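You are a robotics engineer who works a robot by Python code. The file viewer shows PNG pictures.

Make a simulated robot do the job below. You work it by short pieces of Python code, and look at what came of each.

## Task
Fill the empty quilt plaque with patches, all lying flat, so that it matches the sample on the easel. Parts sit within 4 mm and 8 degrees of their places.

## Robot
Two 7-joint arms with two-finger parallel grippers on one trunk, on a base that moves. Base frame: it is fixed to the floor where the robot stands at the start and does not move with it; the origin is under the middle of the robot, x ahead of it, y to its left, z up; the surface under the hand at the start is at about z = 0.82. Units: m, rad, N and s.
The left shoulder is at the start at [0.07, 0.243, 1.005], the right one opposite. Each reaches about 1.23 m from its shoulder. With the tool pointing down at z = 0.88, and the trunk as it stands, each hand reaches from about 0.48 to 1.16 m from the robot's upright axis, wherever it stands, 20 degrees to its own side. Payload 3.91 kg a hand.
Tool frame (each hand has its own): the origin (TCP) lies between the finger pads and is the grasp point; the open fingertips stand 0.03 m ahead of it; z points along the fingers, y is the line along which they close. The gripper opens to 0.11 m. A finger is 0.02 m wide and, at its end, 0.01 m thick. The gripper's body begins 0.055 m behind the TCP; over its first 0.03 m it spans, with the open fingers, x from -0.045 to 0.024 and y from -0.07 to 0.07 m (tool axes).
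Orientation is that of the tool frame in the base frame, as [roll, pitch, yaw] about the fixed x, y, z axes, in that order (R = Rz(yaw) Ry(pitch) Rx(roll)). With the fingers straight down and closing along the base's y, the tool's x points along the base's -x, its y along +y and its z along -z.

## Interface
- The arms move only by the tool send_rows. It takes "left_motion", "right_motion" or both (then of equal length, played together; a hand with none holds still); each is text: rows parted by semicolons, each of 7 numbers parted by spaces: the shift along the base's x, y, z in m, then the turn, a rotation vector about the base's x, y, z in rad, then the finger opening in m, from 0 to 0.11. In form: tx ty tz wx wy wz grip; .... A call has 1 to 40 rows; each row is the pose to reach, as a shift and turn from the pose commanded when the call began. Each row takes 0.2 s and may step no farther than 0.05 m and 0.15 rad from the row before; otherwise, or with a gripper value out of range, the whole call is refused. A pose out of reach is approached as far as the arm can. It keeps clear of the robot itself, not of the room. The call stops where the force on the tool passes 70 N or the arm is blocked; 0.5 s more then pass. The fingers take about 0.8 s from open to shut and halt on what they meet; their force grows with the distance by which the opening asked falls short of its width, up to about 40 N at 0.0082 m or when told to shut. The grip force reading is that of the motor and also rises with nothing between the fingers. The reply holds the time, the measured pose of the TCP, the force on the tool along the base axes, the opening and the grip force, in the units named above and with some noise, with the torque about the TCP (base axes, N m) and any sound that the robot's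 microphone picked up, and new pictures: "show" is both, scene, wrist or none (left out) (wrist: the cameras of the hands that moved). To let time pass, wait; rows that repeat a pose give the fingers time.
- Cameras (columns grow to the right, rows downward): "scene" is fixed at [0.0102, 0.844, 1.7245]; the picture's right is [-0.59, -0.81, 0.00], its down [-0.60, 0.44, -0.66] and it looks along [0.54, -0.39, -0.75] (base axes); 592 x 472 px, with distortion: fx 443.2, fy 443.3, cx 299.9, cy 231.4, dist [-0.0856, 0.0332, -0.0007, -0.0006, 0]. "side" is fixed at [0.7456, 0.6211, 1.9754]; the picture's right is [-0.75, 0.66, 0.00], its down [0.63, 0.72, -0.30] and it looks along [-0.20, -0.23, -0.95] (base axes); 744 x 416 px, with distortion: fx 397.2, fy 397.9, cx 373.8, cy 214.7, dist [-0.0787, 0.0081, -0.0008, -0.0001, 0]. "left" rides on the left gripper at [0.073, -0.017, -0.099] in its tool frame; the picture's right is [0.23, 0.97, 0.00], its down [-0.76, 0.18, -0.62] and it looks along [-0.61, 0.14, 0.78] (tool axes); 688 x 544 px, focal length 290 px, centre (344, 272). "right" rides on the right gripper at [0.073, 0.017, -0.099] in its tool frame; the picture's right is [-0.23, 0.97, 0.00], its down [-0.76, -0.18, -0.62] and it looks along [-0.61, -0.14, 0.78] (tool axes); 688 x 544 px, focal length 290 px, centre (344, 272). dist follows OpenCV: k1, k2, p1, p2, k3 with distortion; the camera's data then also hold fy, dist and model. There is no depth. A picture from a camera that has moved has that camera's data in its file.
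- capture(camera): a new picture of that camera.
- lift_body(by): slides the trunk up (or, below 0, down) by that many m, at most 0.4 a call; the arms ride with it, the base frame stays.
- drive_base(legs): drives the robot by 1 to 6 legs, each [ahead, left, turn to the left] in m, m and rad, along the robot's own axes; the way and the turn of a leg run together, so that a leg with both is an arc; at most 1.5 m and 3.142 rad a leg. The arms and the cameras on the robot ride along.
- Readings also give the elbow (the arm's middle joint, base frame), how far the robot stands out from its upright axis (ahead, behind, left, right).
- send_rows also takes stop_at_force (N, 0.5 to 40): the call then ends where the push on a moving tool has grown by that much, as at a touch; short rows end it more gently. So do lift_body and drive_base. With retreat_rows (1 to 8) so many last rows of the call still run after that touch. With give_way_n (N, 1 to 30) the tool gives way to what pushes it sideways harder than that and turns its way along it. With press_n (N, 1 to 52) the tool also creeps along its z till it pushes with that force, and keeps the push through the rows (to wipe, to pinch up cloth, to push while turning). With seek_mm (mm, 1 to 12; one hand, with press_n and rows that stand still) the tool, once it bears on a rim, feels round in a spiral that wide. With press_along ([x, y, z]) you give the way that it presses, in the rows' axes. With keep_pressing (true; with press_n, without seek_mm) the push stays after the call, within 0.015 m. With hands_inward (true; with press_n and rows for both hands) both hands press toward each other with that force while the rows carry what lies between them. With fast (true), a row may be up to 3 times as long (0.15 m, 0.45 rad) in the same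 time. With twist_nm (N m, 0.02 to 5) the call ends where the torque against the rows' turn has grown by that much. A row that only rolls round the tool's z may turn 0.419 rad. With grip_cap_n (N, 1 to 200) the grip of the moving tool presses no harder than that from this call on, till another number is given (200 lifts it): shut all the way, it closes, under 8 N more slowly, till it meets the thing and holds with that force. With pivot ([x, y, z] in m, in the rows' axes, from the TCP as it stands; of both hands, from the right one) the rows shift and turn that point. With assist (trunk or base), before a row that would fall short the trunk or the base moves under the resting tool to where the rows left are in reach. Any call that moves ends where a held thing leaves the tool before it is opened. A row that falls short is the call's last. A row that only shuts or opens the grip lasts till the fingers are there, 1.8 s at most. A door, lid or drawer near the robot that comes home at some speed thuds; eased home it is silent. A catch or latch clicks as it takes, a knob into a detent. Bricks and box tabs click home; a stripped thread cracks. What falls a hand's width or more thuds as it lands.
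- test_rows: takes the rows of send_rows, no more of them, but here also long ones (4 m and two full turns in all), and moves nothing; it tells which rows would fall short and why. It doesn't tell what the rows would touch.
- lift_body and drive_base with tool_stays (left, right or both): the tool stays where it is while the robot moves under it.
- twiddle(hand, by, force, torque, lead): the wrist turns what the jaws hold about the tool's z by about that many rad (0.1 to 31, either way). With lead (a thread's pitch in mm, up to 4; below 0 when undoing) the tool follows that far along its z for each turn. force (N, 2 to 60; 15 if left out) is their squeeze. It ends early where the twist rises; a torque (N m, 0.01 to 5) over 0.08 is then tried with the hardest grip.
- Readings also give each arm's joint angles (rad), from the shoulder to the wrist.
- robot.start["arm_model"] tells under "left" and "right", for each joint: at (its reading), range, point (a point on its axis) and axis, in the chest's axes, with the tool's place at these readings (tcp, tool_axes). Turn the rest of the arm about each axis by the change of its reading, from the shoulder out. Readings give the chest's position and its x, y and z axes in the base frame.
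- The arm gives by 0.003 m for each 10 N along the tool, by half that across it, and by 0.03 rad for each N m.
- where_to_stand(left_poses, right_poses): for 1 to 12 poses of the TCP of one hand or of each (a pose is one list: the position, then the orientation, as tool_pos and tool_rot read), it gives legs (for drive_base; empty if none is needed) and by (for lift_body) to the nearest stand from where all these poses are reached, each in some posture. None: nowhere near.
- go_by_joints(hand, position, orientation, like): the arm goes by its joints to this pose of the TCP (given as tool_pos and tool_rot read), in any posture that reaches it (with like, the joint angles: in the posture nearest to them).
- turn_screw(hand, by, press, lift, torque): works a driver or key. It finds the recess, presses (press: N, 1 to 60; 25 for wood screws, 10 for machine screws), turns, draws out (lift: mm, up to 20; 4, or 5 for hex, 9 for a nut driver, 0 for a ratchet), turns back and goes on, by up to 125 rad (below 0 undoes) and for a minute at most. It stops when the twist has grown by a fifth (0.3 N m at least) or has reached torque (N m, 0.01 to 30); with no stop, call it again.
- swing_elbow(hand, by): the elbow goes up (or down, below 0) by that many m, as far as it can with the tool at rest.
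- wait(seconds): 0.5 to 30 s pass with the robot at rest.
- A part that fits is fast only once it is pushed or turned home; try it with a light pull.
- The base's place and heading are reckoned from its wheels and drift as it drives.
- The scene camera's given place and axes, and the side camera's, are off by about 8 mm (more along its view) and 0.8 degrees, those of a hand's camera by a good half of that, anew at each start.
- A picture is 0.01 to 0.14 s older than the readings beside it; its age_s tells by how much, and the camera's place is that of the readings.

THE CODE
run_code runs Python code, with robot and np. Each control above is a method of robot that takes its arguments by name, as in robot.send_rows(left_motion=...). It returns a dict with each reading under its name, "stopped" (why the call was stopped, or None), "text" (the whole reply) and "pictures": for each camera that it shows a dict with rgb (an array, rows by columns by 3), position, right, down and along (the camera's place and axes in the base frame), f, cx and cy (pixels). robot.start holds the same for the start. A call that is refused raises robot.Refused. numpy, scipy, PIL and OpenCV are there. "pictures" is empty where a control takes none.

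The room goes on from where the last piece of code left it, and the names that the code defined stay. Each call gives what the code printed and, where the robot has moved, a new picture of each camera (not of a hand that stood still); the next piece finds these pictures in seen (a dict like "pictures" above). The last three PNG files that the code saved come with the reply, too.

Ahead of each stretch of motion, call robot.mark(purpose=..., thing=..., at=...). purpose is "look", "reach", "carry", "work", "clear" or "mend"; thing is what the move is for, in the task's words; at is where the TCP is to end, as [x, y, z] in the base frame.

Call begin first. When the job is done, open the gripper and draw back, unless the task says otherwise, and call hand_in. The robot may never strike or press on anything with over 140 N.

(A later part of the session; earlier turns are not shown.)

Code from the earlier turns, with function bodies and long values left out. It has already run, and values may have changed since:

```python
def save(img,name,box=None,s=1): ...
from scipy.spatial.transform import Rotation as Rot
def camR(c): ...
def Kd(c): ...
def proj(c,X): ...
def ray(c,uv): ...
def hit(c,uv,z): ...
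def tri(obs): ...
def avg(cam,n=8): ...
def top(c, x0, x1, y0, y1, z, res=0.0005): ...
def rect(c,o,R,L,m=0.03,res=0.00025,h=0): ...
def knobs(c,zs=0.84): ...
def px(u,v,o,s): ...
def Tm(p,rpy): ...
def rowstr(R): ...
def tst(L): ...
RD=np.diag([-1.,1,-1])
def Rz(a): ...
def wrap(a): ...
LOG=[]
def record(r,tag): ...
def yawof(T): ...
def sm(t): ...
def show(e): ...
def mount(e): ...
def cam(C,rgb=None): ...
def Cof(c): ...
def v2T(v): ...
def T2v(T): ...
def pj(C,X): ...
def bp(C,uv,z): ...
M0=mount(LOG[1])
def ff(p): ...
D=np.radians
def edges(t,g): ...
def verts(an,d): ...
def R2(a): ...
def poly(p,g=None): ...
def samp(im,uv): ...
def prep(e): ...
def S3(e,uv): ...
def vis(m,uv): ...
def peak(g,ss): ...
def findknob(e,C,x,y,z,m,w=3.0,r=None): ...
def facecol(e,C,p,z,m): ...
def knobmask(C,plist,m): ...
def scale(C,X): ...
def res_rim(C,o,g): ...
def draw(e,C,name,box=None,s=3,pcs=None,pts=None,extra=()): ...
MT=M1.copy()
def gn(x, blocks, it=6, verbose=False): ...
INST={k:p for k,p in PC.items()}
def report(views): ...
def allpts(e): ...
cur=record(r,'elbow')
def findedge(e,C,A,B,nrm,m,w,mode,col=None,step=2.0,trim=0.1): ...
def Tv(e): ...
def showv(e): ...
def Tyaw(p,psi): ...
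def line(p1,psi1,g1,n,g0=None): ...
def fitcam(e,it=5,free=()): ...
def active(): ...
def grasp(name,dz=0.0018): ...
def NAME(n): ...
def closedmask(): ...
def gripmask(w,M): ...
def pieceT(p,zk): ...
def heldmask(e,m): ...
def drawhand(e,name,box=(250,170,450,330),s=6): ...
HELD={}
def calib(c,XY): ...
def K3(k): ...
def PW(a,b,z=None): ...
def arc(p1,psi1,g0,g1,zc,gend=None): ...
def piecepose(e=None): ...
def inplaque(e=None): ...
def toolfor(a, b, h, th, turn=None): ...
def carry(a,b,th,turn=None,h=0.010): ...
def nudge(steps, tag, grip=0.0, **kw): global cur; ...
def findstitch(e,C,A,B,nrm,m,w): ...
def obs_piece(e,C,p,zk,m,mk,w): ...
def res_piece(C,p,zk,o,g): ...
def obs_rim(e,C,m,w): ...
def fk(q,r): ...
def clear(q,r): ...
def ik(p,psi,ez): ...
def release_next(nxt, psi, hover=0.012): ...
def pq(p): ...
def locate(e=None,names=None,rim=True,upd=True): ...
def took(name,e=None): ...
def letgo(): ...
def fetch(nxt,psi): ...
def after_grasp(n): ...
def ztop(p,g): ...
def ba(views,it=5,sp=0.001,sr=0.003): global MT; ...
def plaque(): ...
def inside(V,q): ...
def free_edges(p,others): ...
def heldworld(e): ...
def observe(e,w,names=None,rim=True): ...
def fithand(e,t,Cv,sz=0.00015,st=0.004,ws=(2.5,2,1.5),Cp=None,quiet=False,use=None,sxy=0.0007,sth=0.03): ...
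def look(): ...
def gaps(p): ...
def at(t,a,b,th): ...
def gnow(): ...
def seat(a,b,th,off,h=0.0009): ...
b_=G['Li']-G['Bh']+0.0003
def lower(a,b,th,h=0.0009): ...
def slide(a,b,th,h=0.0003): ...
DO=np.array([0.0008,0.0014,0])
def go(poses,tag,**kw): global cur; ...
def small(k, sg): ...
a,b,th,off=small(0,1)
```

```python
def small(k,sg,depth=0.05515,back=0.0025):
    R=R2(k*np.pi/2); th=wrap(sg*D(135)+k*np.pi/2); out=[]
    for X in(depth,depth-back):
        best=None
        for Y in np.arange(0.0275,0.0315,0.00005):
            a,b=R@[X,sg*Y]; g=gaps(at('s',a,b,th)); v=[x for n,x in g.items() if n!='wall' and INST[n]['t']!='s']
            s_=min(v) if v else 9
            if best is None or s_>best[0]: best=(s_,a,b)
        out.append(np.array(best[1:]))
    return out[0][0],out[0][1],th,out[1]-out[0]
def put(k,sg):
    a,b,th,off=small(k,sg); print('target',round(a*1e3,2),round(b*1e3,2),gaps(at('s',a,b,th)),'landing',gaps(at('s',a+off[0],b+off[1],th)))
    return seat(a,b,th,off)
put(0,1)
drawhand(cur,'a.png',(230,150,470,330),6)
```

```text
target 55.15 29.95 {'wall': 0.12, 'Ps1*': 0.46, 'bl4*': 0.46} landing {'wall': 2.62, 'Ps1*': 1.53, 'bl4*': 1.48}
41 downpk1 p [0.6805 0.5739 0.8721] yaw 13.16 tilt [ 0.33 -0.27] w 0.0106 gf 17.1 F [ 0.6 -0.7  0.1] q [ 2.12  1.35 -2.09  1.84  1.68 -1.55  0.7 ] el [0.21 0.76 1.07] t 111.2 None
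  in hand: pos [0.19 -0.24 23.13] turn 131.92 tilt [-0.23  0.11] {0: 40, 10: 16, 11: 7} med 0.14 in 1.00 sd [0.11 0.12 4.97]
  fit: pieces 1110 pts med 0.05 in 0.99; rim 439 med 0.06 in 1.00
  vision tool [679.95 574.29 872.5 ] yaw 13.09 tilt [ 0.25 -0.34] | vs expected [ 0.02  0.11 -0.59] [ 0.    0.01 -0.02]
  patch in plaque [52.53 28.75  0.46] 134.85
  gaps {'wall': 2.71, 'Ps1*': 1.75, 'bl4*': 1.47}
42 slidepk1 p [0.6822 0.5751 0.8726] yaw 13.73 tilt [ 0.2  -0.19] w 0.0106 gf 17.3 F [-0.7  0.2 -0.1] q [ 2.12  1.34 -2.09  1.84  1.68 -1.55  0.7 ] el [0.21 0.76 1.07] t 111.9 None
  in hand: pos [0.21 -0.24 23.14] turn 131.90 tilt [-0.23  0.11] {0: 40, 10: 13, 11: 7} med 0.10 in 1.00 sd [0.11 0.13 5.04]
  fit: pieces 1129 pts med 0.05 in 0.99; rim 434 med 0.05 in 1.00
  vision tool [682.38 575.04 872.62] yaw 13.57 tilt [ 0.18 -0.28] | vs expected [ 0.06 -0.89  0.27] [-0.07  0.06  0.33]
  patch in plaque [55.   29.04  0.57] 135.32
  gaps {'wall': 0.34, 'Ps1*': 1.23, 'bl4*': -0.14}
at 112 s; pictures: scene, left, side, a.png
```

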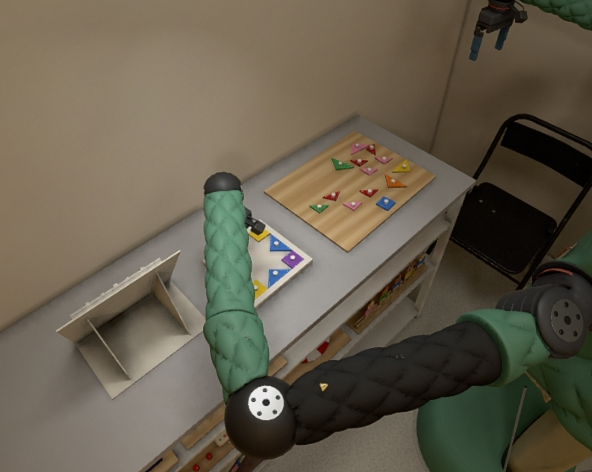

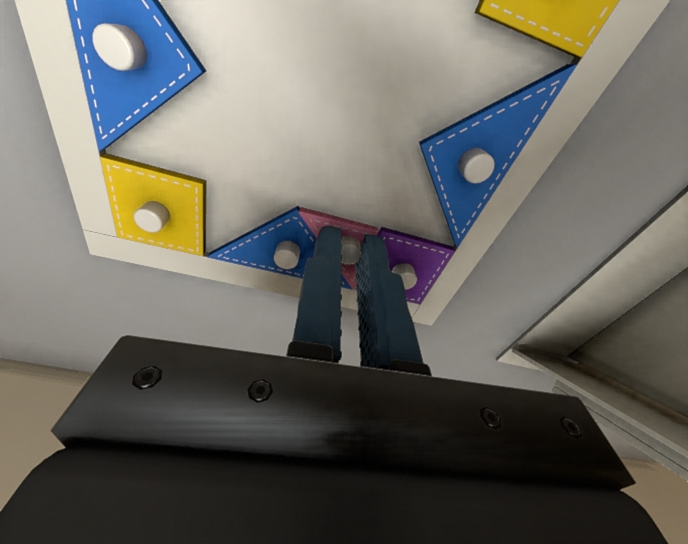

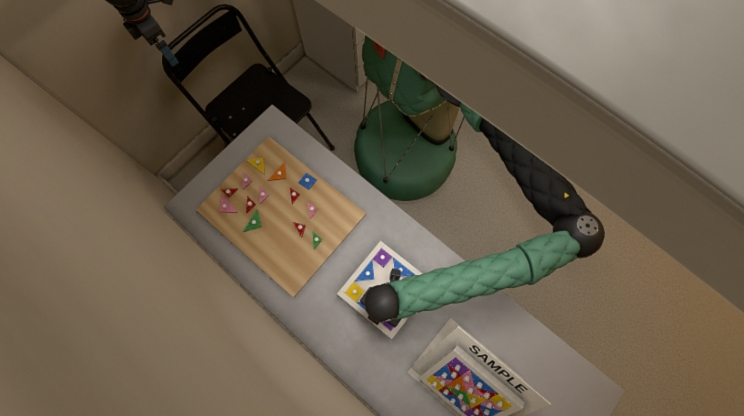

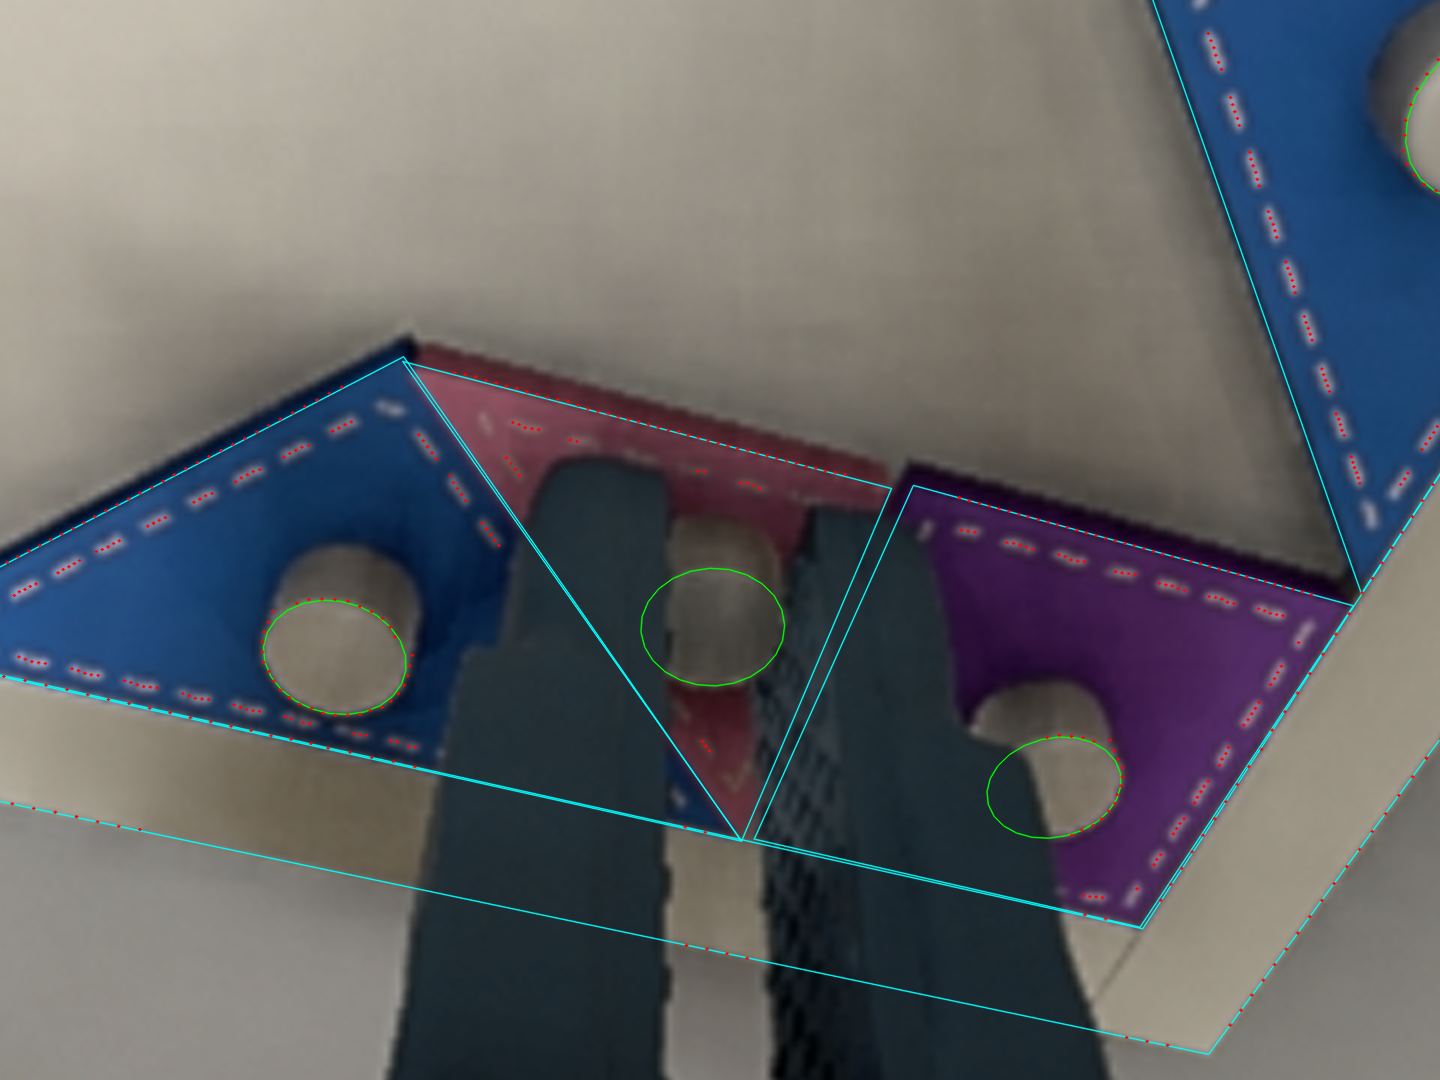

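```python
def bring(name,psi,k,sg,turn=None):
    fetch(name,D(psi))
    a,b,th,off=small(k,sg); q=carry(a+off[0],b+off[1]+0.0005,th,None if turn is None else D(turn)); gnow(); return q
def hoverok():
    H=MT@np.linalg.inv(HELD['Cv']); H0=MT@np.linalg.inv(HELD['Cv0']); d=T2v(np.linalg.inv(H0)@H)
    return not cur['stopped'] and cur['w']>0.009 and np.abs(d[:3]).max()<0.0005 and abs(d[5])<D(0.8) and sum(map(len,cur['hobs'].values()))>20
bring('rd1',22,3,-1)
drawhand(cur,'a.png',(230,150,470,330),5)
if hoverok(): put(3,-1); drawhand(cur,'b.png',(230,150,470,330),5)
```

```text
43 grasprd1 p [0.6571 0.1357 0.8658] yaw 21.69 tilt [ 0.31 -0.06] w 0.0111 gf 13.7 F [ 1.3 -0.2  2.9] q [ 2.05  0.74 -2.02  2.09  1.81 -1.3   1.62] el [0.45 0.58 1.19] t 118.1 None
  fit: pieces 1582 pts med 0.08 in 0.99; rim 71 med 0.19 in 0.89
  vision tool [656.01 135.82 864.97] yaw 21.66 tilt [ 0.15 -0.06] | vs expected [-0.72  0.55  0.57] [ 0.15 -0.06 -0.34]
  in hand: pos [-0.29 -0.20 23.92] turn 127.44 tilt [0.12 0.14] {0: 37, 1: 9, 2: 4, 10: 22, 11: 7} med 0.06 in 0.97 sd [0.1  0.13 4.68]
44 overrd1 p [0.6127 0.4817 0.8819] yaw 18.20 tilt [-0.12  0.26] w 0.0111 gf 13.9 F [ 0.2 -0.3  0.7] q [ 2.18  1.37 -2.1   2.08  1.7  -1.57  1.  ] el [0.2  0.77 1.07] t 121.7 None
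  in hand: pos [-0.30 -0.20 23.92] turn 127.35 tilt [0.12 0.16] {0: 40, 1: 10, 2: 4, 10: 20, 11: 7} med 0.24 in 0.79 sd [0.1  0.13 4.64]
  fit: pieces 1003 pts med 0.07 in 0.97; rim 468 med 0.08 in 0.99
  vision tool [613.62 480.37 881.63] yaw 18.17 tilt [-0.07  0.23] | vs expected [ 0.33  0.22 -1.19] [-0.07  0.23  0.45]
  patch in plaque [-29.07 -52.     8.8 ] 135.36
  gaps {'wall': 3.2, 'Ps2*': 1.62, 'bl1*': 1.59}
target -30.35 -55.15 {'wall': 0.12, 'Ps2*': 0.41, 'bl1*': 0.44} landing {'wall': 2.62, 'Ps2*': 1.46, 'bl1*': 1.47}
45 downrd1 p [0.6143 0.4791 0.8736] yaw 17.68 tilt [-0.14  0.32] w 0.0111 gf 14.0 F [-0.6 -0.3 -0.6] q [ 2.17  1.37 -2.1   2.08  1.7  -1.56  1.  ] el [0.2  0.77 1.07] t 122.7 None
  in hand: pos [-0.40 -0.20 23.91] turn 127.41 tilt [0.14 0.15] {2: 4, 10: 20, 11: 7} med 0.09 in 1.00 sd [0.1  0.13 4.97]
  fit: pieces 948 pts med 0.06 in 0.99; rim 475 med 0.07 in 0.98
  vision tool [614.18 479.49 873.43] yaw 17.66 tilt [-0.18  0.29] | vs expected [ 0.55 -0.27  0.12] [-0.11  0.05 -0.15]
  patch in plaque [-28.61 -52.99   0.61] 134.91
  gaps {'wall': 2.3, 'Ps2*': 2.14, 'bl1*': 0.81}
46 sliderd1 p [0.6141 0.4769 0.8732] yaw 17.68 tilt [-0.14  0.32] w 0.0111 gf 14.2 F [0.2 0.2 0.5] q [ 2.17  1.37 -2.1   2.09  1.7  -1.56  1.  ] el [0.2  0.77 1.07] t 123.2 None
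  in hand: pos [-0.40 -0.20 23.91] turn 127.41 tilt [0.14 0.16] {2: 4, 10: 21, 11: 7} med 0.09 in 1.00 sd [0.1  0.13 4.86]
  fit: pieces 898 pts med 0.06 in 0.99; rim 464 med 0.07 in 0.98
  vision tool [613.21 477.43 873.6 ] yaw 17.65 tilt [-0.16  0.26] | vs expected [0.37 0.38 0.48] [ 0.02 -0.03 -0.1 ]
  patch in plaque [-29.91 -54.84   0.77] 134.90
  gaps {'wall': 0.45, 'Ps2*': 0.85, 'bl1*': 0.41}
at 123 s; pictures: scene, left, side, a.png, b.png
```

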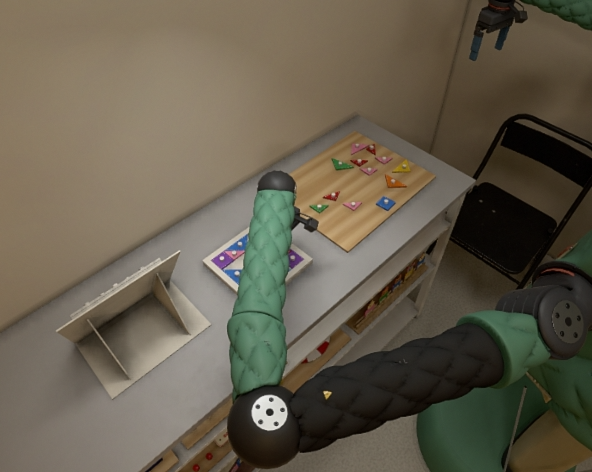

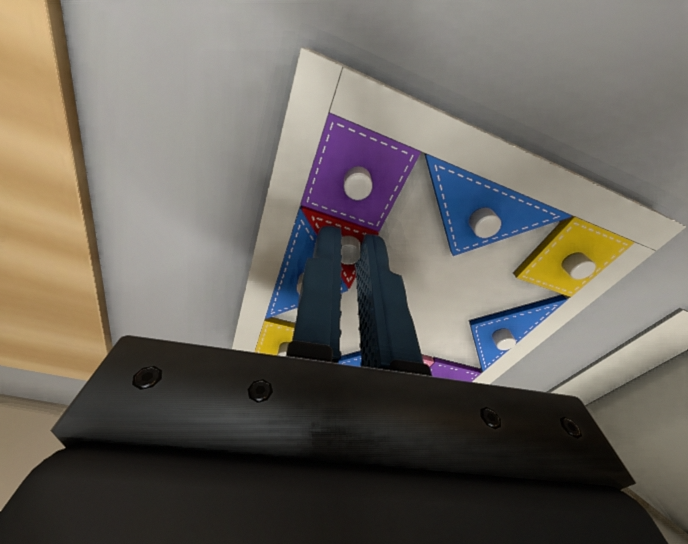

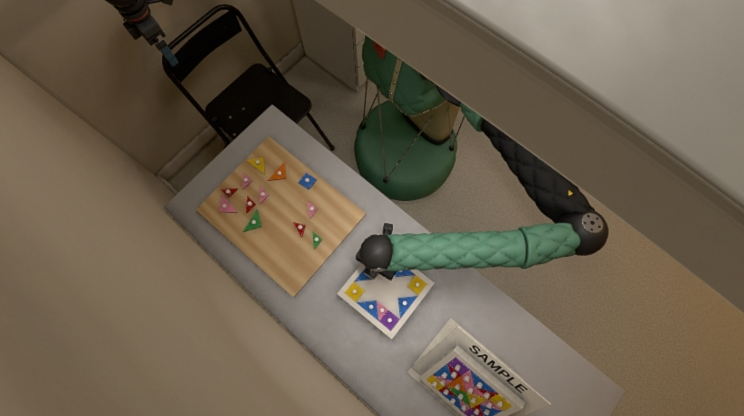

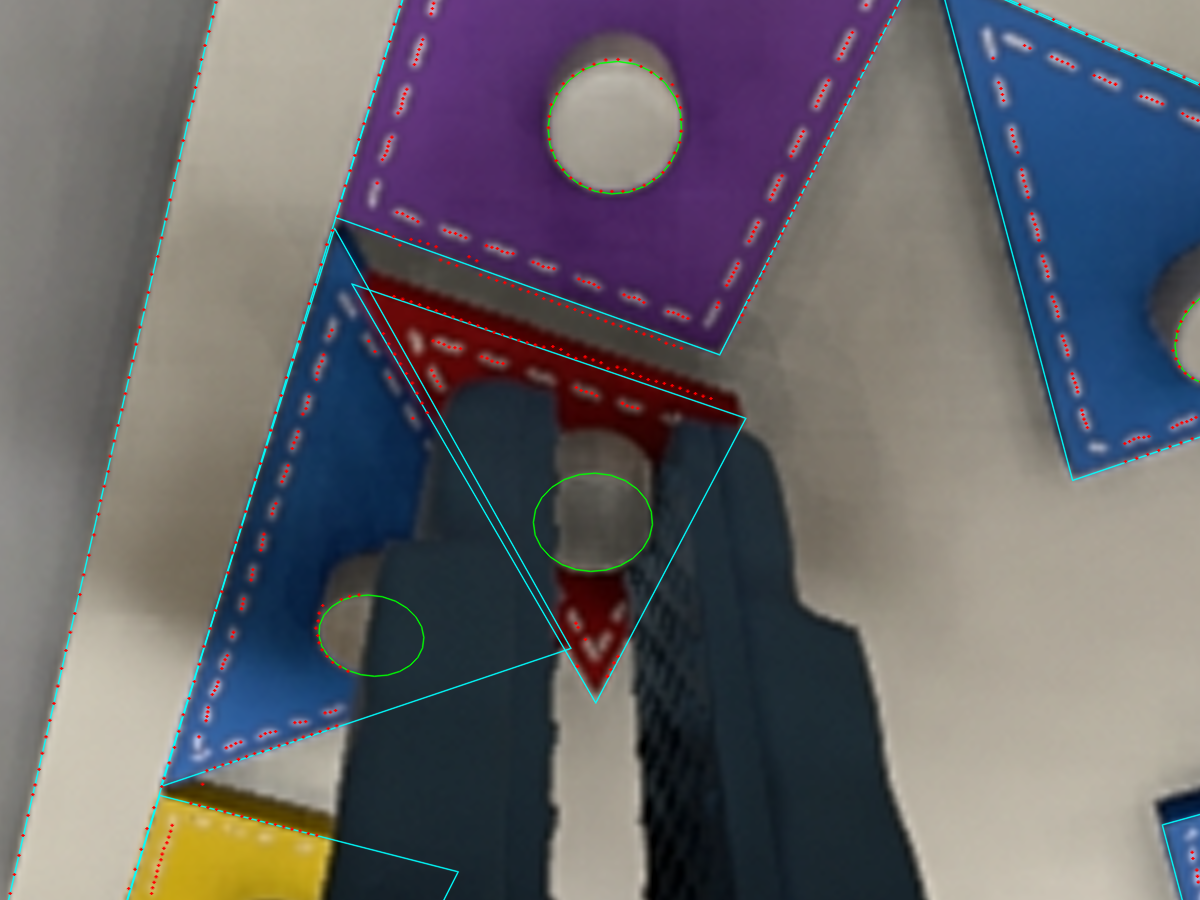

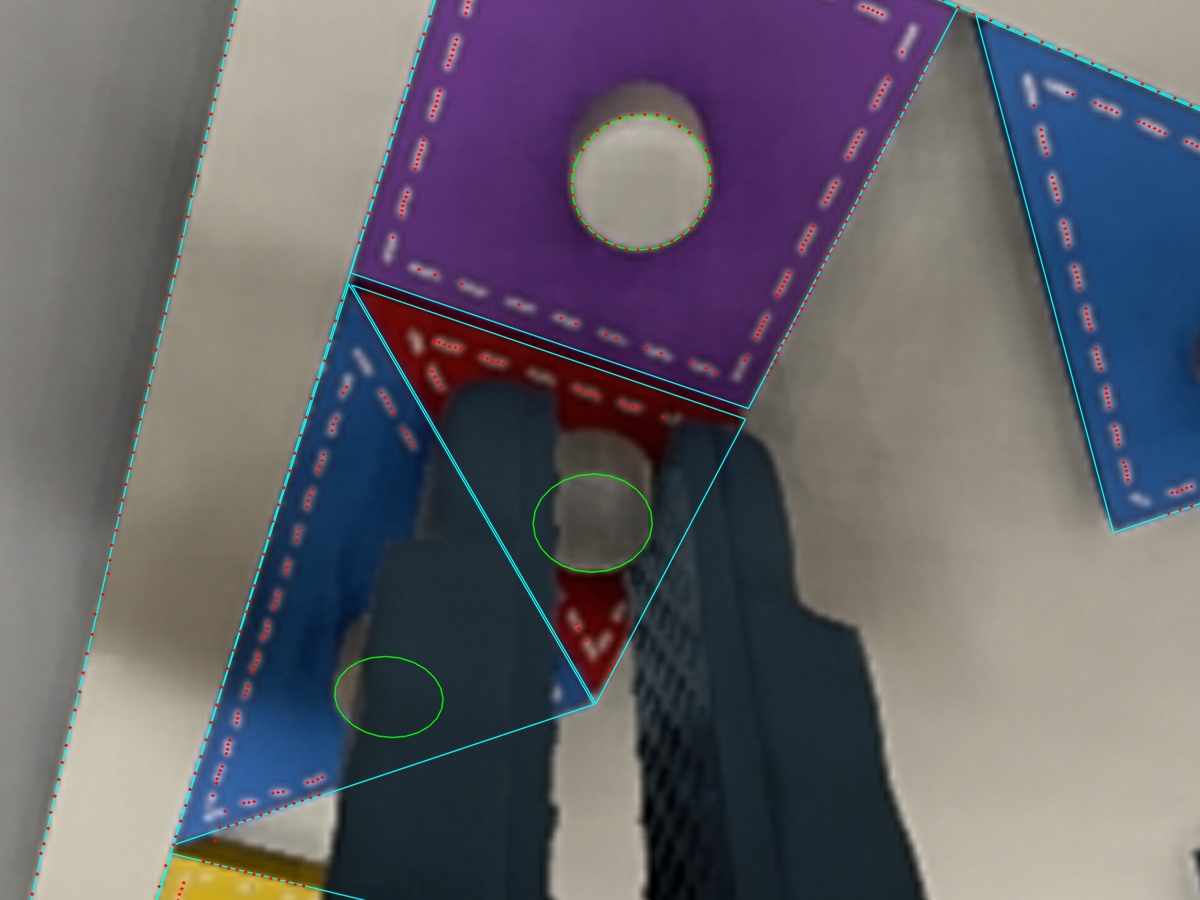

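```python
def slide(a,b,th,h=0.0002,over=0.0):
    q=inplaque(); d=np.array([a-q[0],b-q[1]]); d=d/np.linalg.norm(d)*over; a+=d[0]; b+=d[1]
    return nudge([((q[0]+a)/2,(q[1]+b)/2,(q[2]+h)/2,q[3]+wrap(th-q[3])/2),(a,b,h,th)],'slide'+HELD['name'])
def seat(a,b,th,off,h=0.0008,over=0.0002):
    q=lower(a+off[0],b+off[1],th,h=h); gnow()
    if q[2]<0.002 and np.abs(cur['F']).max()<4.5:
        q=slide(a,b,th,over=over); gnow(); return q
    print('NOT DOWN')
bring('rd3',0,0,-1)
drawhand(cur,'a.png',(230,150,470,330),5)
if hoverok(): put(0,-1); drawhand(cur,'b.png',(230,150,470,330),5)
```

```text
47 grasprd3 p [0.7063 0.2319 0.8649] yaw -0.03 tilt [ 0.03 -0.34] w 0.0101 gf 19.0 F [ 0.8 -0.2  2.5] q [ 2.03  0.87 -2.04  1.99  1.79 -1.35  1.03] el [0.41 0.63 1.15] t 128.5 None
  fit: pieces 896 pts med 0.08 in 0.99; rim 22 med 0.20 in 1.00
  vision tool [705.62 231.68 864.83] yaw -0.19 tilt [-0.08 -0.3 ] | vs expected [-1.29  0.08  0.43] [-0.08 -0.3  -0.19]
  in hand: pos [-1.49 -0.22 23.76] turn 170.35 tilt [ 0.28 -0.07] {0: 21, 1: 7, 10: 13} med 0.09 in 1.00 sd [0.19 0.15 6.36]
48 overrd3 p [0.6914 0.5149 0.8819] yaw 65.01 tilt [-0.14  0.23] w 0.0101 gf 19.5 F [-0.7 -0.6 -0.2] q [ 2.16  1.26 -2.14  1.88  1.73 -1.52  1.69] el [0.24 0.75 1.09] t 132.5 None
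  in hand: pos [-1.52 -0.21 23.75] turn 170.37 tilt [ 0.27 -0.07] {0: 18, 1: 10, 10: 13} med 0.06 in 1.00 sd [0.16 0.13 5.55]
  fit: pieces 1545 pts med 0.05 in 0.99; rim 522 med 0.06 in 1.00
  vision tool [691.42 516.09 881.46] yaw 64.90 tilt [-0.1   0.07] | vs expected [ 2.04 -0.23 -1.2 ] [-0.1   0.07  0.1 ]
   Ys2* now [-63.51 63.32 -0.06] moved [-0.03 -0.18 -0.11]
   rd1* now [-30.69 -54.86 134.99] moved [-0.78 -0.02 0.09]
  patch in plaque [ 54.6  -29.29   8.8 ] -134.88
  gaps {'wall': 0.65, 'Ys1*': 1.55, 'bl4*': 0.24, 'pk1*': 0.54}
target 55.15 -30.25 {'wall': 0.12, 'Ys1*': 0.62, 'bl4*': 0.59, 'pk1*': 0.76} landing {'wall': 2.62, 'Ys1*': 1.67, 'bl4*': 1.62, 'pk1*': 1.79}
49 downrd3 p [0.6902 0.5163 0.8737] yaw 65.01 tilt [-0.14  0.23] w 0.0101 gf 19.7 F [0.1 0.5 0.8] q [ 2.15  1.27 -2.14  1.88  1.72 -1.51  1.7 ] el [0.24 0.75 1.09] t 133.5 None
  in hand: pos [-1.53 -0.20 23.75] turn 170.32 tilt [ 0.28 -0.07] {10: 13} med 0.04 in 1.00 sd [0.18 0.14 6.59]
  fit: pieces 1587 pts med 0.06 in 1.00; rim 517 med 0.07 in 1.00
  vision tool [689.66 515.98 873.22] yaw 64.91 tilt [-0.11  0.07] | vs expected [-0.54  0.22  0.17] [-0.01 -0.01  0.12]
  patch in plaque [ 52.84 -29.09   0.55] -134.93
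  gaps {'wall': 2.41, 'Ys1*': 1.78, 'bl4*': 1.36, 'pk1*': 1.6}
50 sliderd3 p [0.6925 0.5162 0.8732] yaw 65.01 tilt [-0.14  0.23] w 0.0101 gf 19.7 F [-0.1  0.  -0.4] q [ 2.15  1.26 -2.13  1.88  1.72 -1.51  1.69] el [0.24 0.75 1.1 ] t 134.3 None
  in hand: pos [-1.51 -0.20 23.76] turn 170.40 tilt [ 0.28 -0.07] {10: 13} med 0.06 in 1.00 sd [0.18 0.14 6.94]
  fit: pieces 1493 pts med 0.05 in 0.99; rim 498 med 0.07 in 1.00
  vision tool [692.47 515.82 872.85] yaw 64.89 tilt [-0.12  0.08] | vs expected [ 0.14  0.63 -0.02] [-0.    0.01  0.06]
  patch in plaque [ 55.57 -29.76   0.18] -134.87
  gaps {'wall': -0.32, 'Ys1*': 1.11, 'bl4*': -0.12, 'pk1*': 0.66}
at 134 s; pictures: scene, left, side, a.png, b.png
```

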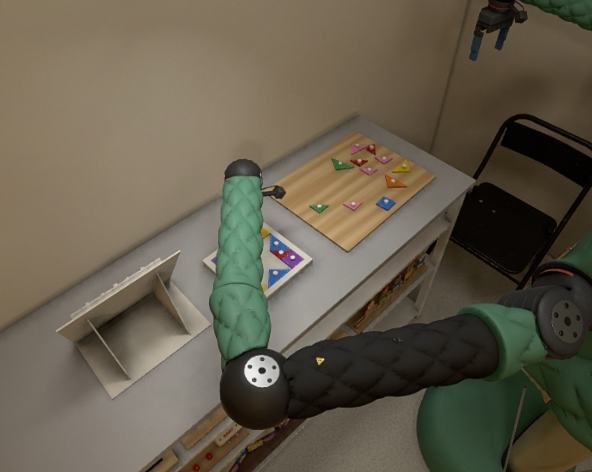

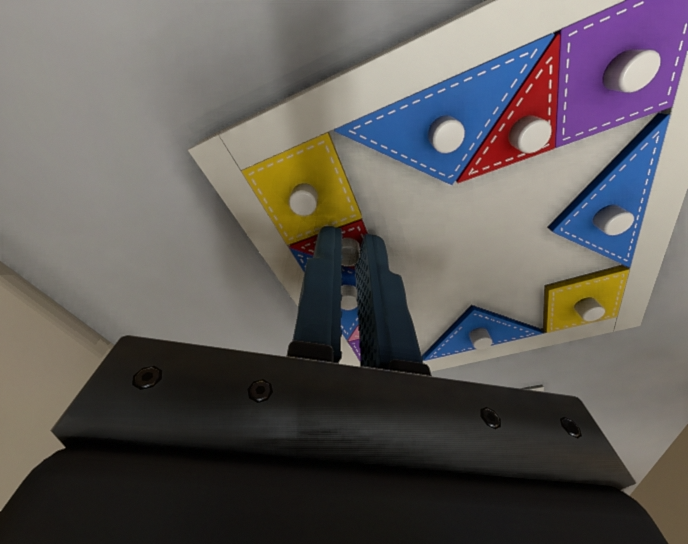

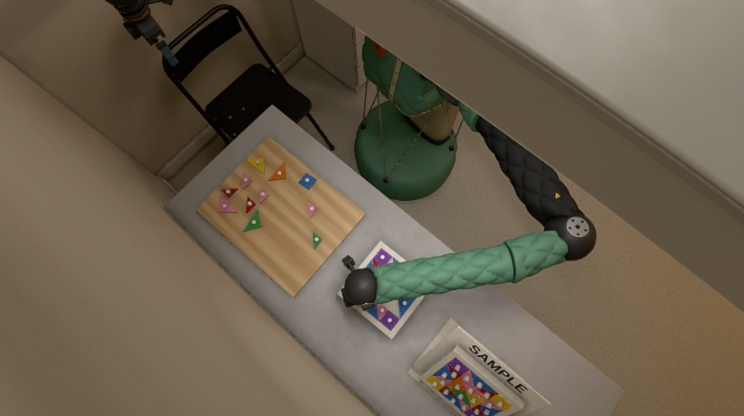

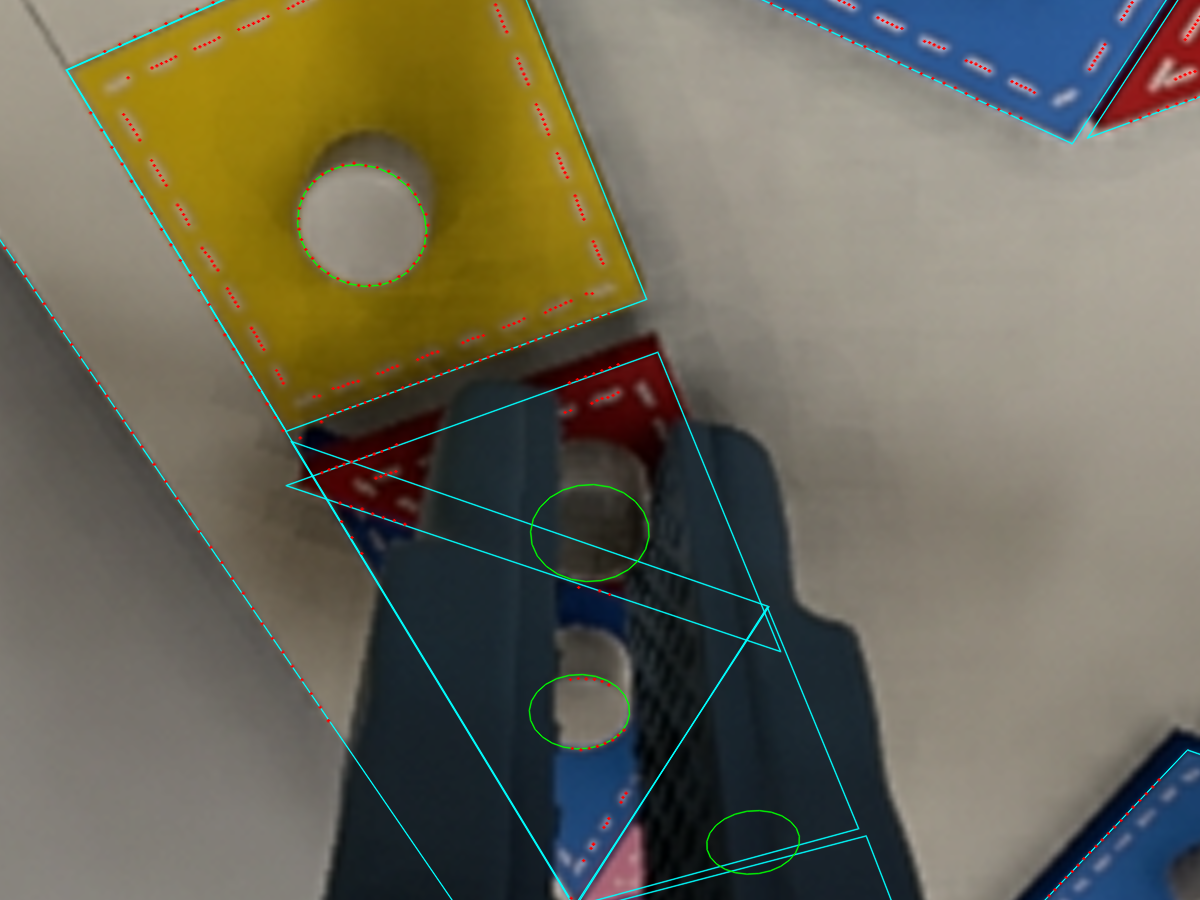

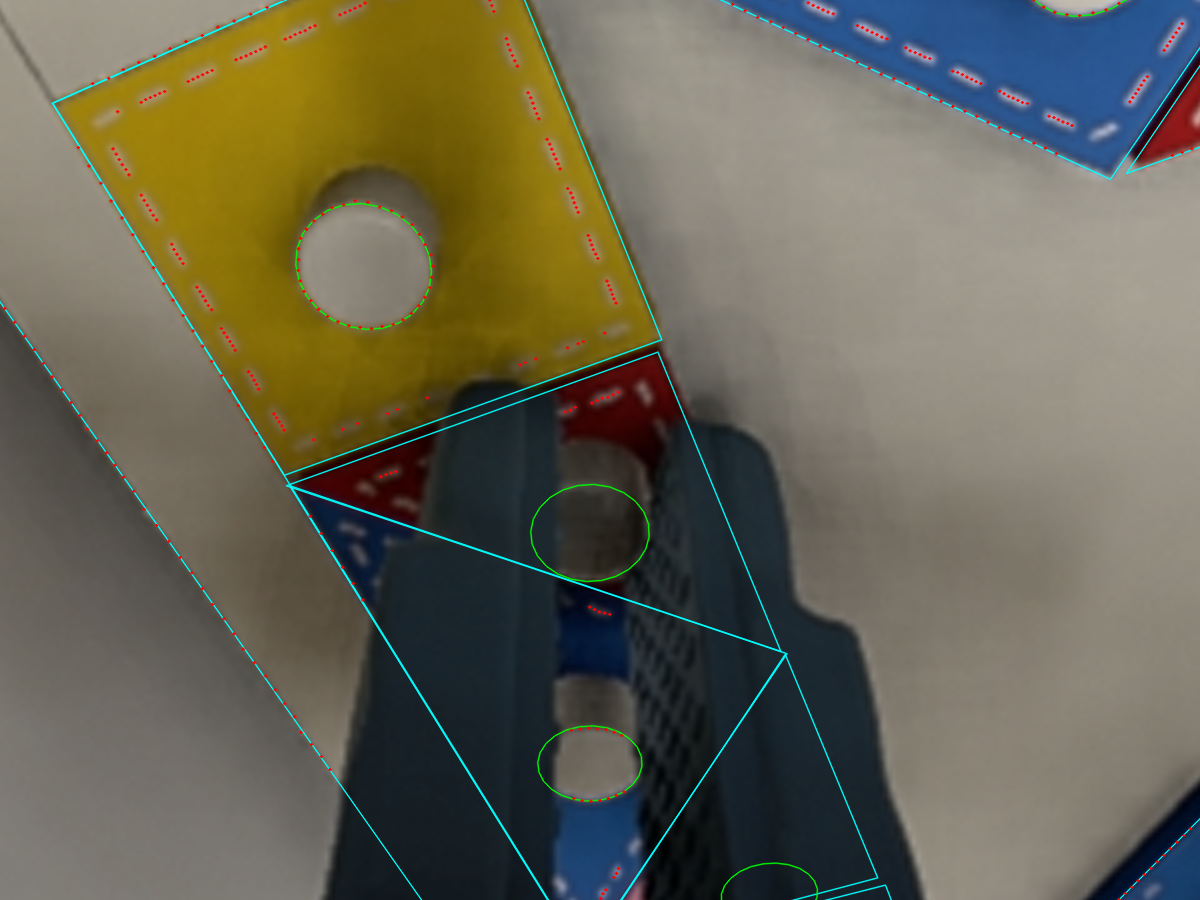

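```python
DO=np.zeros(3)
bring('pk2',48,3,1)
drawhand(cur,'a.png',(230,150,470,330),5)
if hoverok(): put(3,1); drawhand(cur,'b.png',(230,150,470,330),5)
```

```text
51 grasppk2 p [0.6455 0.2098 0.8648] yaw 48.11 tilt [0.06 0.07] w 0.0105 gf 13.9 F [-0.5 -0.2  1.5] q [ 2.06  0.88 -2.04  2.13  1.78 -1.34  1.99] el [0.4  0.64 1.16] t 139.7 None
  fit: pieces 292 pts med 0.04 in 1.00; rim 0 med 0.00 in 0.00
  vision tool [644.23 209.49 865.57] yaw 48.16 tilt [0.1  0.05] | vs expected [-0.04  0.4   1.18] [0.1  0.05 0.16]
  in hand: pos [-0.95 -0.16 24.48] turn 101.17 tilt [0.03 0.11] {0: 28, 1: 10, 10: 18, 11: 5} med 0.08 in 1.00 sd [0.14 0.15 8.21]
52 overpk2 p [0.6725 0.4904 0.8824] yaw -46.10 tilt [-0.23  0.07] w 0.0105 gf 14.0 F [ 0.   0.3 -0.5] q [ 2.08  1.29 -2.02  1.95  1.71 -1.56 -0.18] el [0.24 0.75 1.08] t 144.5 None
  in hand: pos [-1.08 -0.17 24.46] turn 101.05 tilt [0.03 0.1 ] {0: 27, 1: 10, 10: 20, 11: 5} med 0.08 in 0.89 sd [0.12 0.13 6.41]
  fit: pieces 1564 pts med 0.05 in 0.99; rim 420 med 0.06 in 1.00
  vision tool [671.27 490.47 882.68] yaw -46.19 tilt [-0.2   0.14] | vs expected [ 0.66 -0.68 -0.71] [-0.2   0.13 -0.18]
   Ps1* now [63.36 63.17 -0.46] moved [0.14 -0.14 -0.05]
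   pk1* now [55.07 29.78 135.45] moved [0.07 0.74 0.13]
   rd3* now [55.32 -30.44 -135.18] moved [-0.25 -0.68 -0.31]
  patch in plaque [ 29.62 -53.12   9.31] 44.70
  gaps {'wall': 2.09, 'Ys1*': 1.11, 'bl1*': 1.63, 'rd1*': 2.8, 'rd3*': 1.59}
target 30.15 -55.15 {'wall': 0.12, 'Ys1*': 0.63, 'bl1*': 0.6, 'rd1*': 2.07, 'rd3*': 1.12} landing {'wall': 2.62, 'Ys1*': 1.63, 'bl1*': 1.66, 'rd1*': 2.65, 'rd3*': 2.12}
53 downpk2 p [0.6696 0.4898 0.8738] yaw -46.10 tilt [-0.23  0.07] w 0.0105 gf 13.5 F [ 0.2 -0.1  0.2] q [ 2.06  1.29 -2.02  1.95  1.7  -1.54 -0.18] el [0.24 0.75 1.07] t 145.4 None
  in hand: pos [-1.10 -0.17 24.46] turn 101.09 tilt [0.03 0.1 ] {0: 29, 10: 18, 11: 5} med 0.04 in 1.00 sd [0.12 0.14 6.61]
  fit: pieces 1561 pts med 0.05 in 0.99; rim 427 med 0.07 in 1.00
  vision tool [670.36 489.93 873.5 ] yaw -46.20 tilt [-0.15  0.19] | vs expected [-0.59 -0.68 -0.42] [ 0.05  0.05 -0.3 ]
  patch in plaque [ 28.62 -53.48   0.13] 44.74
  gaps {'wall': 1.74, 'Ys1*': 2.11, 'bl1*': 0.74, 'rd1*': 1.84, 'rd3*': 2.61}
54 slidepk2 p [0.6722 0.4879 0.8731] yaw -45.53 tilt [-0.22  0.23] w 0.0105 gf 13.4 F [-0.4  0.  -0.9] q [ 2.06  1.29 -2.02  1.95  1.7  -1.54 -0.17] el [0.24 0.75 1.08] t 146.2 None
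  in hand: pos [-1.10 -0.16 24.46] turn 101.10 tilt [0.03 0.1 ] {0: 29, 10: 18, 11: 5} med 0.02 in 1.00 sd [0.12 0.14 6.6 ]
  fit: pieces 1549 pts med 0.05 in 0.99; rim 417 med 0.05 in 1.00
  vision tool [672.9  488.56 873.88] yaw -45.73 tilt [-0.21  0.23] | vs expected [0.58 0.13 0.32] [-0.06  0.04  0.21]
  patch in plaque [ 30.86 -55.29   0.52] 45.22
  gaps {'wall': 0.03, 'Ys1*': -0.19, 'bl1*': 0.89, 'rd1*': 2.75, 'rd3*': 0.78}
at 146 s; pictures: scene, left, side, a.png, b.png
```

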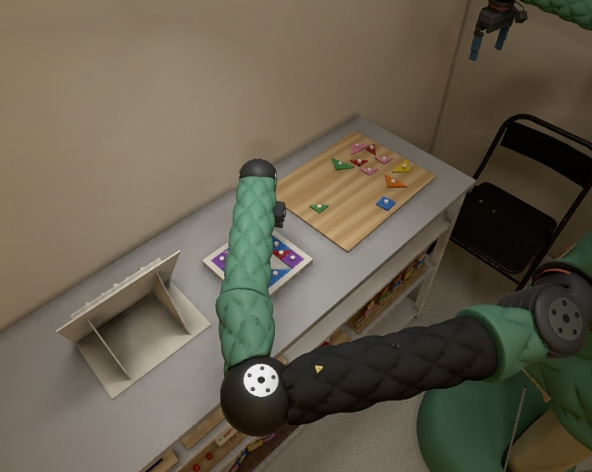

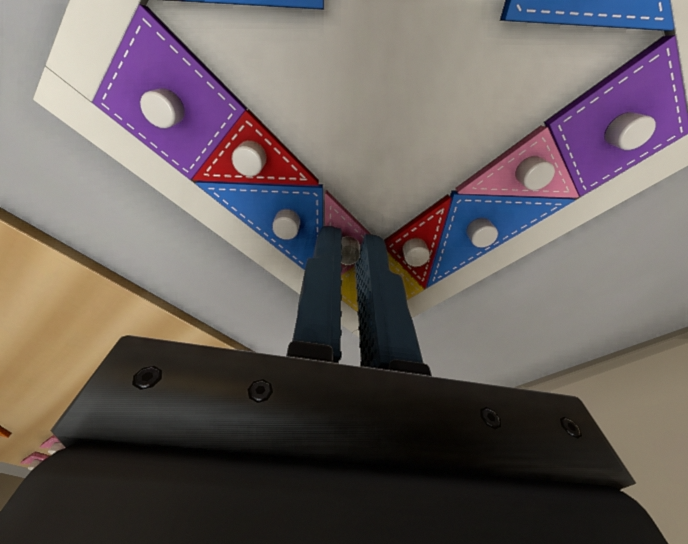

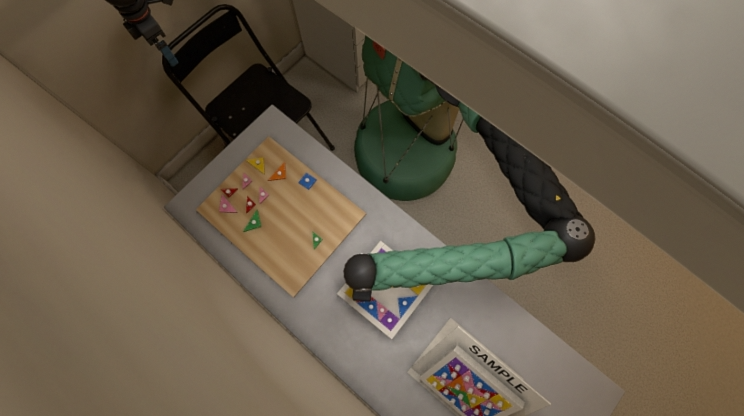

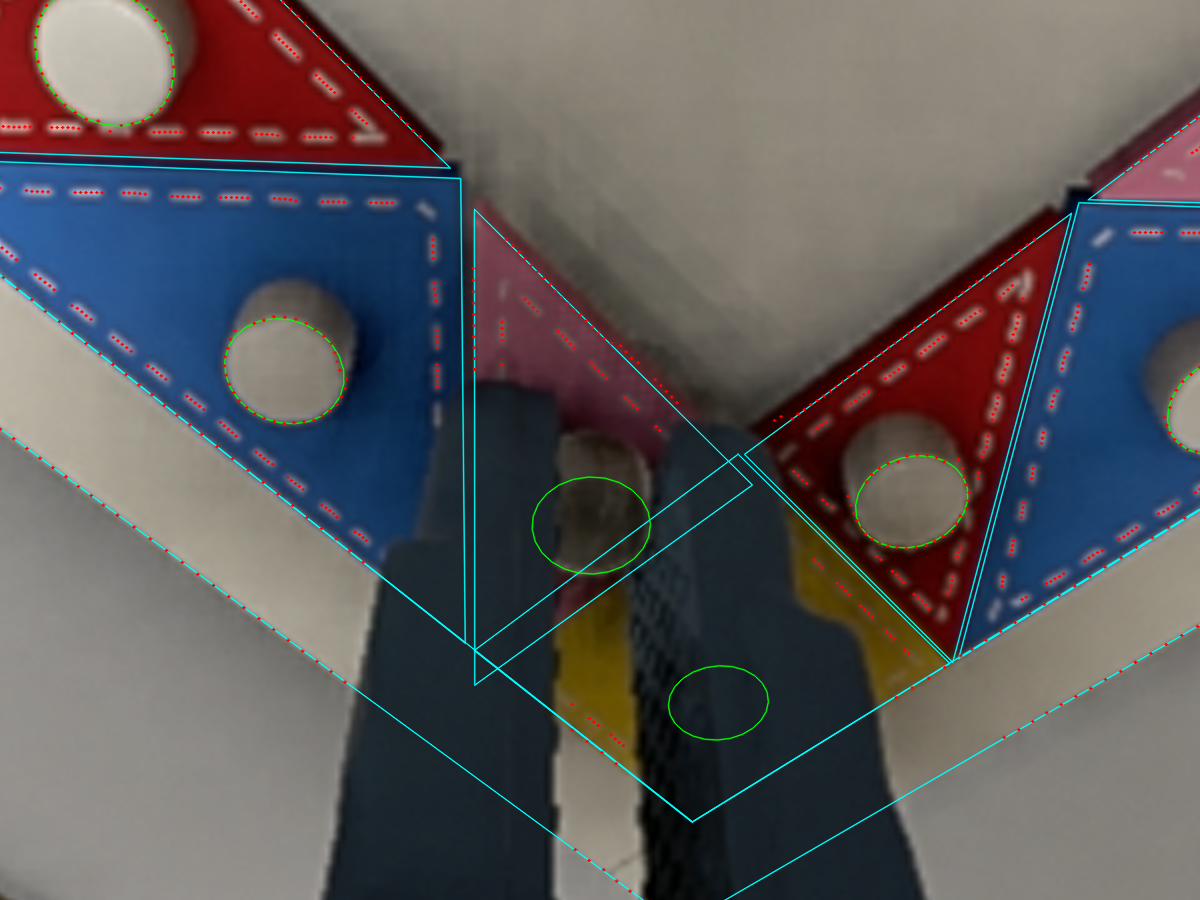

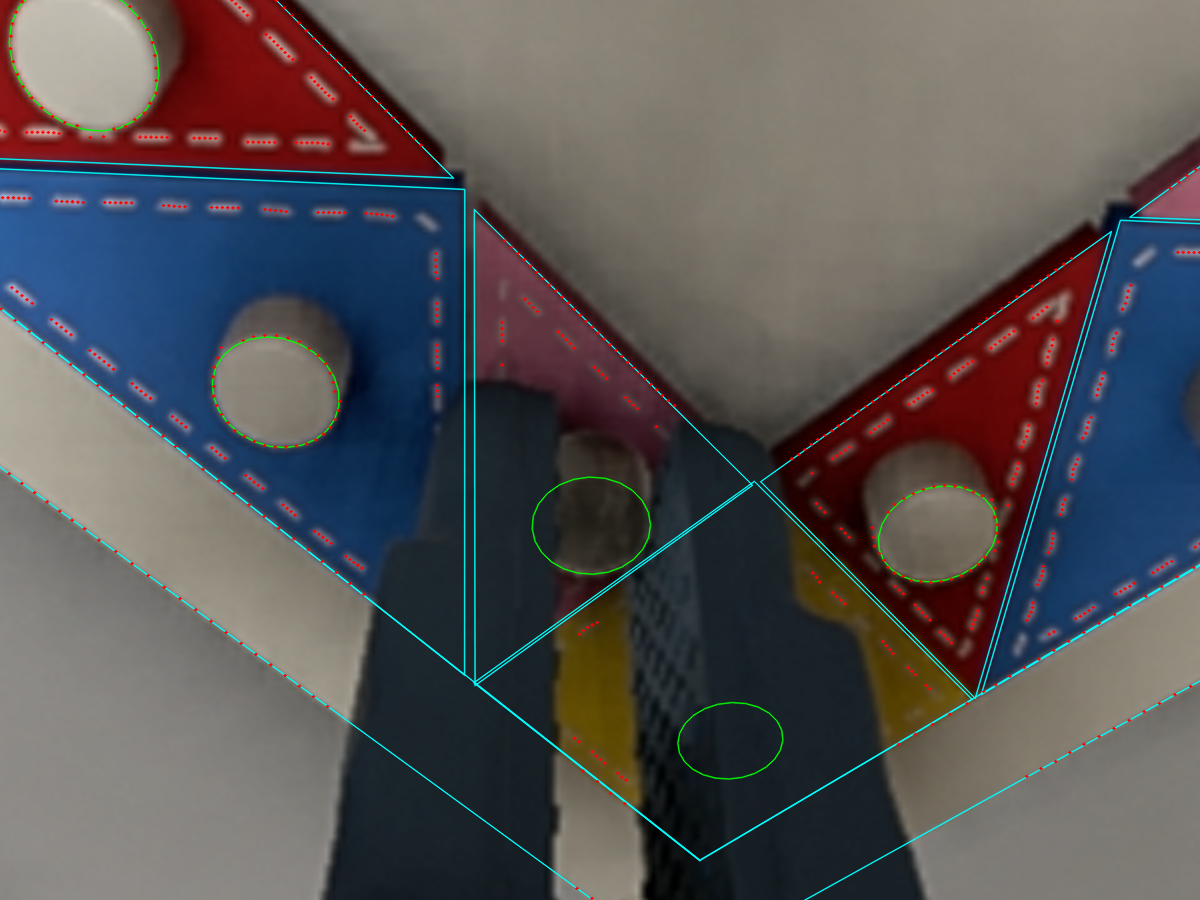

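```python
def seat(a,b,th,off,h=0.0008,over=0.0):
    q=lower(a+off[0],b+off[1],th,h=h); gnow()
    if q[2]<0.002 and np.abs(cur['F']).max()<4.5:
        q=slide(a,b,th,over=over); gnow(); return q
    print('NOT DOWN')
bring('pk3',-8,1,1)
drawhand(cur,'a.png',(230,150,470,330),5)
if hoverok(): put(1,1); drawhand(cur,'b.png',(230,150,470,330),5)
```

```text
55 grasppk3 p [0.7295 0.0711 0.8656] yaw -8.06 tilt [0.39 0.06] w 0.0103 gf 13.8 F [ 0.5  0.6 -0.4] q [ 1.97  0.58 -1.96  1.88  1.83 -1.33  1.06] el [0.51 0.51 1.17] t 152.7 None
  fit: pieces 995 pts med 0.07 in 1.00; rim 0 med 0.00 in 0.00
  vision tool [729.22  71.83 864.85] yaw -8.06 tilt [0.41 0.17] | vs expected [-0.92  0.21  0.46] [ 0.41  0.17 -0.06]
  in hand: pos [-0.82 -0.18 23.79] turn 150.72 tilt [-0.23  0.38] {0: 28, 1: 11, 10: 15, 11: 7} med 0.10 in 1.00 sd [0.13 0.12 5.26]
56 overpk3 p [0.5952 0.5843 0.8819] yaw 84.60 tilt [ 0.16 -0.11] w 0.0103 gf 13.9 F [-0.8  0.3 -0.4] q [ 2.27  1.51 -2.15  2.    1.65 -1.66  1.96] el [0.13 0.78 1.03] t 157.5 None
  in hand: pos [-0.80 -0.20 23.79] turn 150.61 tilt [-0.25  0.38] {0: 22, 1: 15, 10: 14, 11: 7} med 0.21 in 1.00 sd [0.12 0.12 5.1 ]
  fit: pieces 1330 pts med 0.05 in 0.99; rim 422 med 0.08 in 1.00
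  vision tool [595.86 584.05 882.32] yaw 84.55 tilt [ 0.15 -0.1 ] | vs expected [ 0.96  1.14 -0.37] [ 0.15 -0.1   0.11]
   Ys2* now [-63.46 63.55 -0.06] moved [0.03 0.25 0.10]
   bl2* now [0.02 67.18 -90.17] moved [0.14 0.19 0.04]
  patch in plaque [-28.04  54.13   9.63] -134.99
  gaps {'wall': 1.15, 'Ys2*': 2.67, 'bl2*': -0.21}
target -30.15 55.15 {'wall': 0.12, 'Ys2*': 0.56, 'bl2*': 0.57} landing {'wall': 2.62, 'Ys2*': 1.61, 'bl2*': 1.59}
57 downpk3 p [0.5954 0.5832 0.8726] yaw 84.60 tilt [ 0.16 -0.11] w 0.0103 gf 13.6 F [ 0.3 -1.2 -0.5] q [ 2.26  1.52 -2.16  2.01  1.64 -1.64  1.96] el [0.13 0.78 1.03] t 158.6 None
  in hand: pos [-0.80 -0.14 23.79] turn 150.74 tilt [-0.22  0.36] {0: 28, 10: 14, 11: 5} med 0.07 in 1.00 sd [0.13 0.12 5.52]
  fit: pieces 1352 pts med 0.05 in 0.99; rim 420 med 0.09 in 1.00
  vision tool [594.85 581.96 873.21] yaw 84.55 tilt [ 0.17 -0.09] | vs expected [-0.57 -0.85 -0.15] [0.02 0.01 0.01]
  patch in plaque [-29.47  52.27   0.51] -134.87
  gaps {'wall': 3.02, 'Ys2*': 1.26, 'bl2*': 1.98}
58 slidepk3 p [0.5942 0.585  0.8724] yaw 84.60 tilt [ 0.16 -0.11] w 0.0103 gf 14.1 F [ 0.1  0.2 -0.6] q [ 2.26  1.52 -2.15  2.01  1.64 -1.64  1.96] el [0.13 0.78 1.03] t 159.3 None
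  in hand: pos [-0.82 -0.14 23.79] turn 150.69 tilt [-0.23  0.36] {0: 27, 10: 14, 11: 7} med 0.07 in 1.00 sd [0.12 0.12 5.09]
  fit: pieces 1389 pts med 0.05 in 0.99; rim 413 med 0.08 in 1.00
  vision tool [593.87 584.89 873.03] yaw 84.55 tilt [ 0.12 -0.11] | vs expected [0.21 0.22 0.13] [-0.04 -0.03  0.13]
  patch in plaque [-29.89  55.33   0.33] -134.91
  gaps {'wall': -0.04, 'Ys2*': 0.81, 'bl2*': 0.2}
at 159 s; pictures: scene, left, side, a.png, b.png
```

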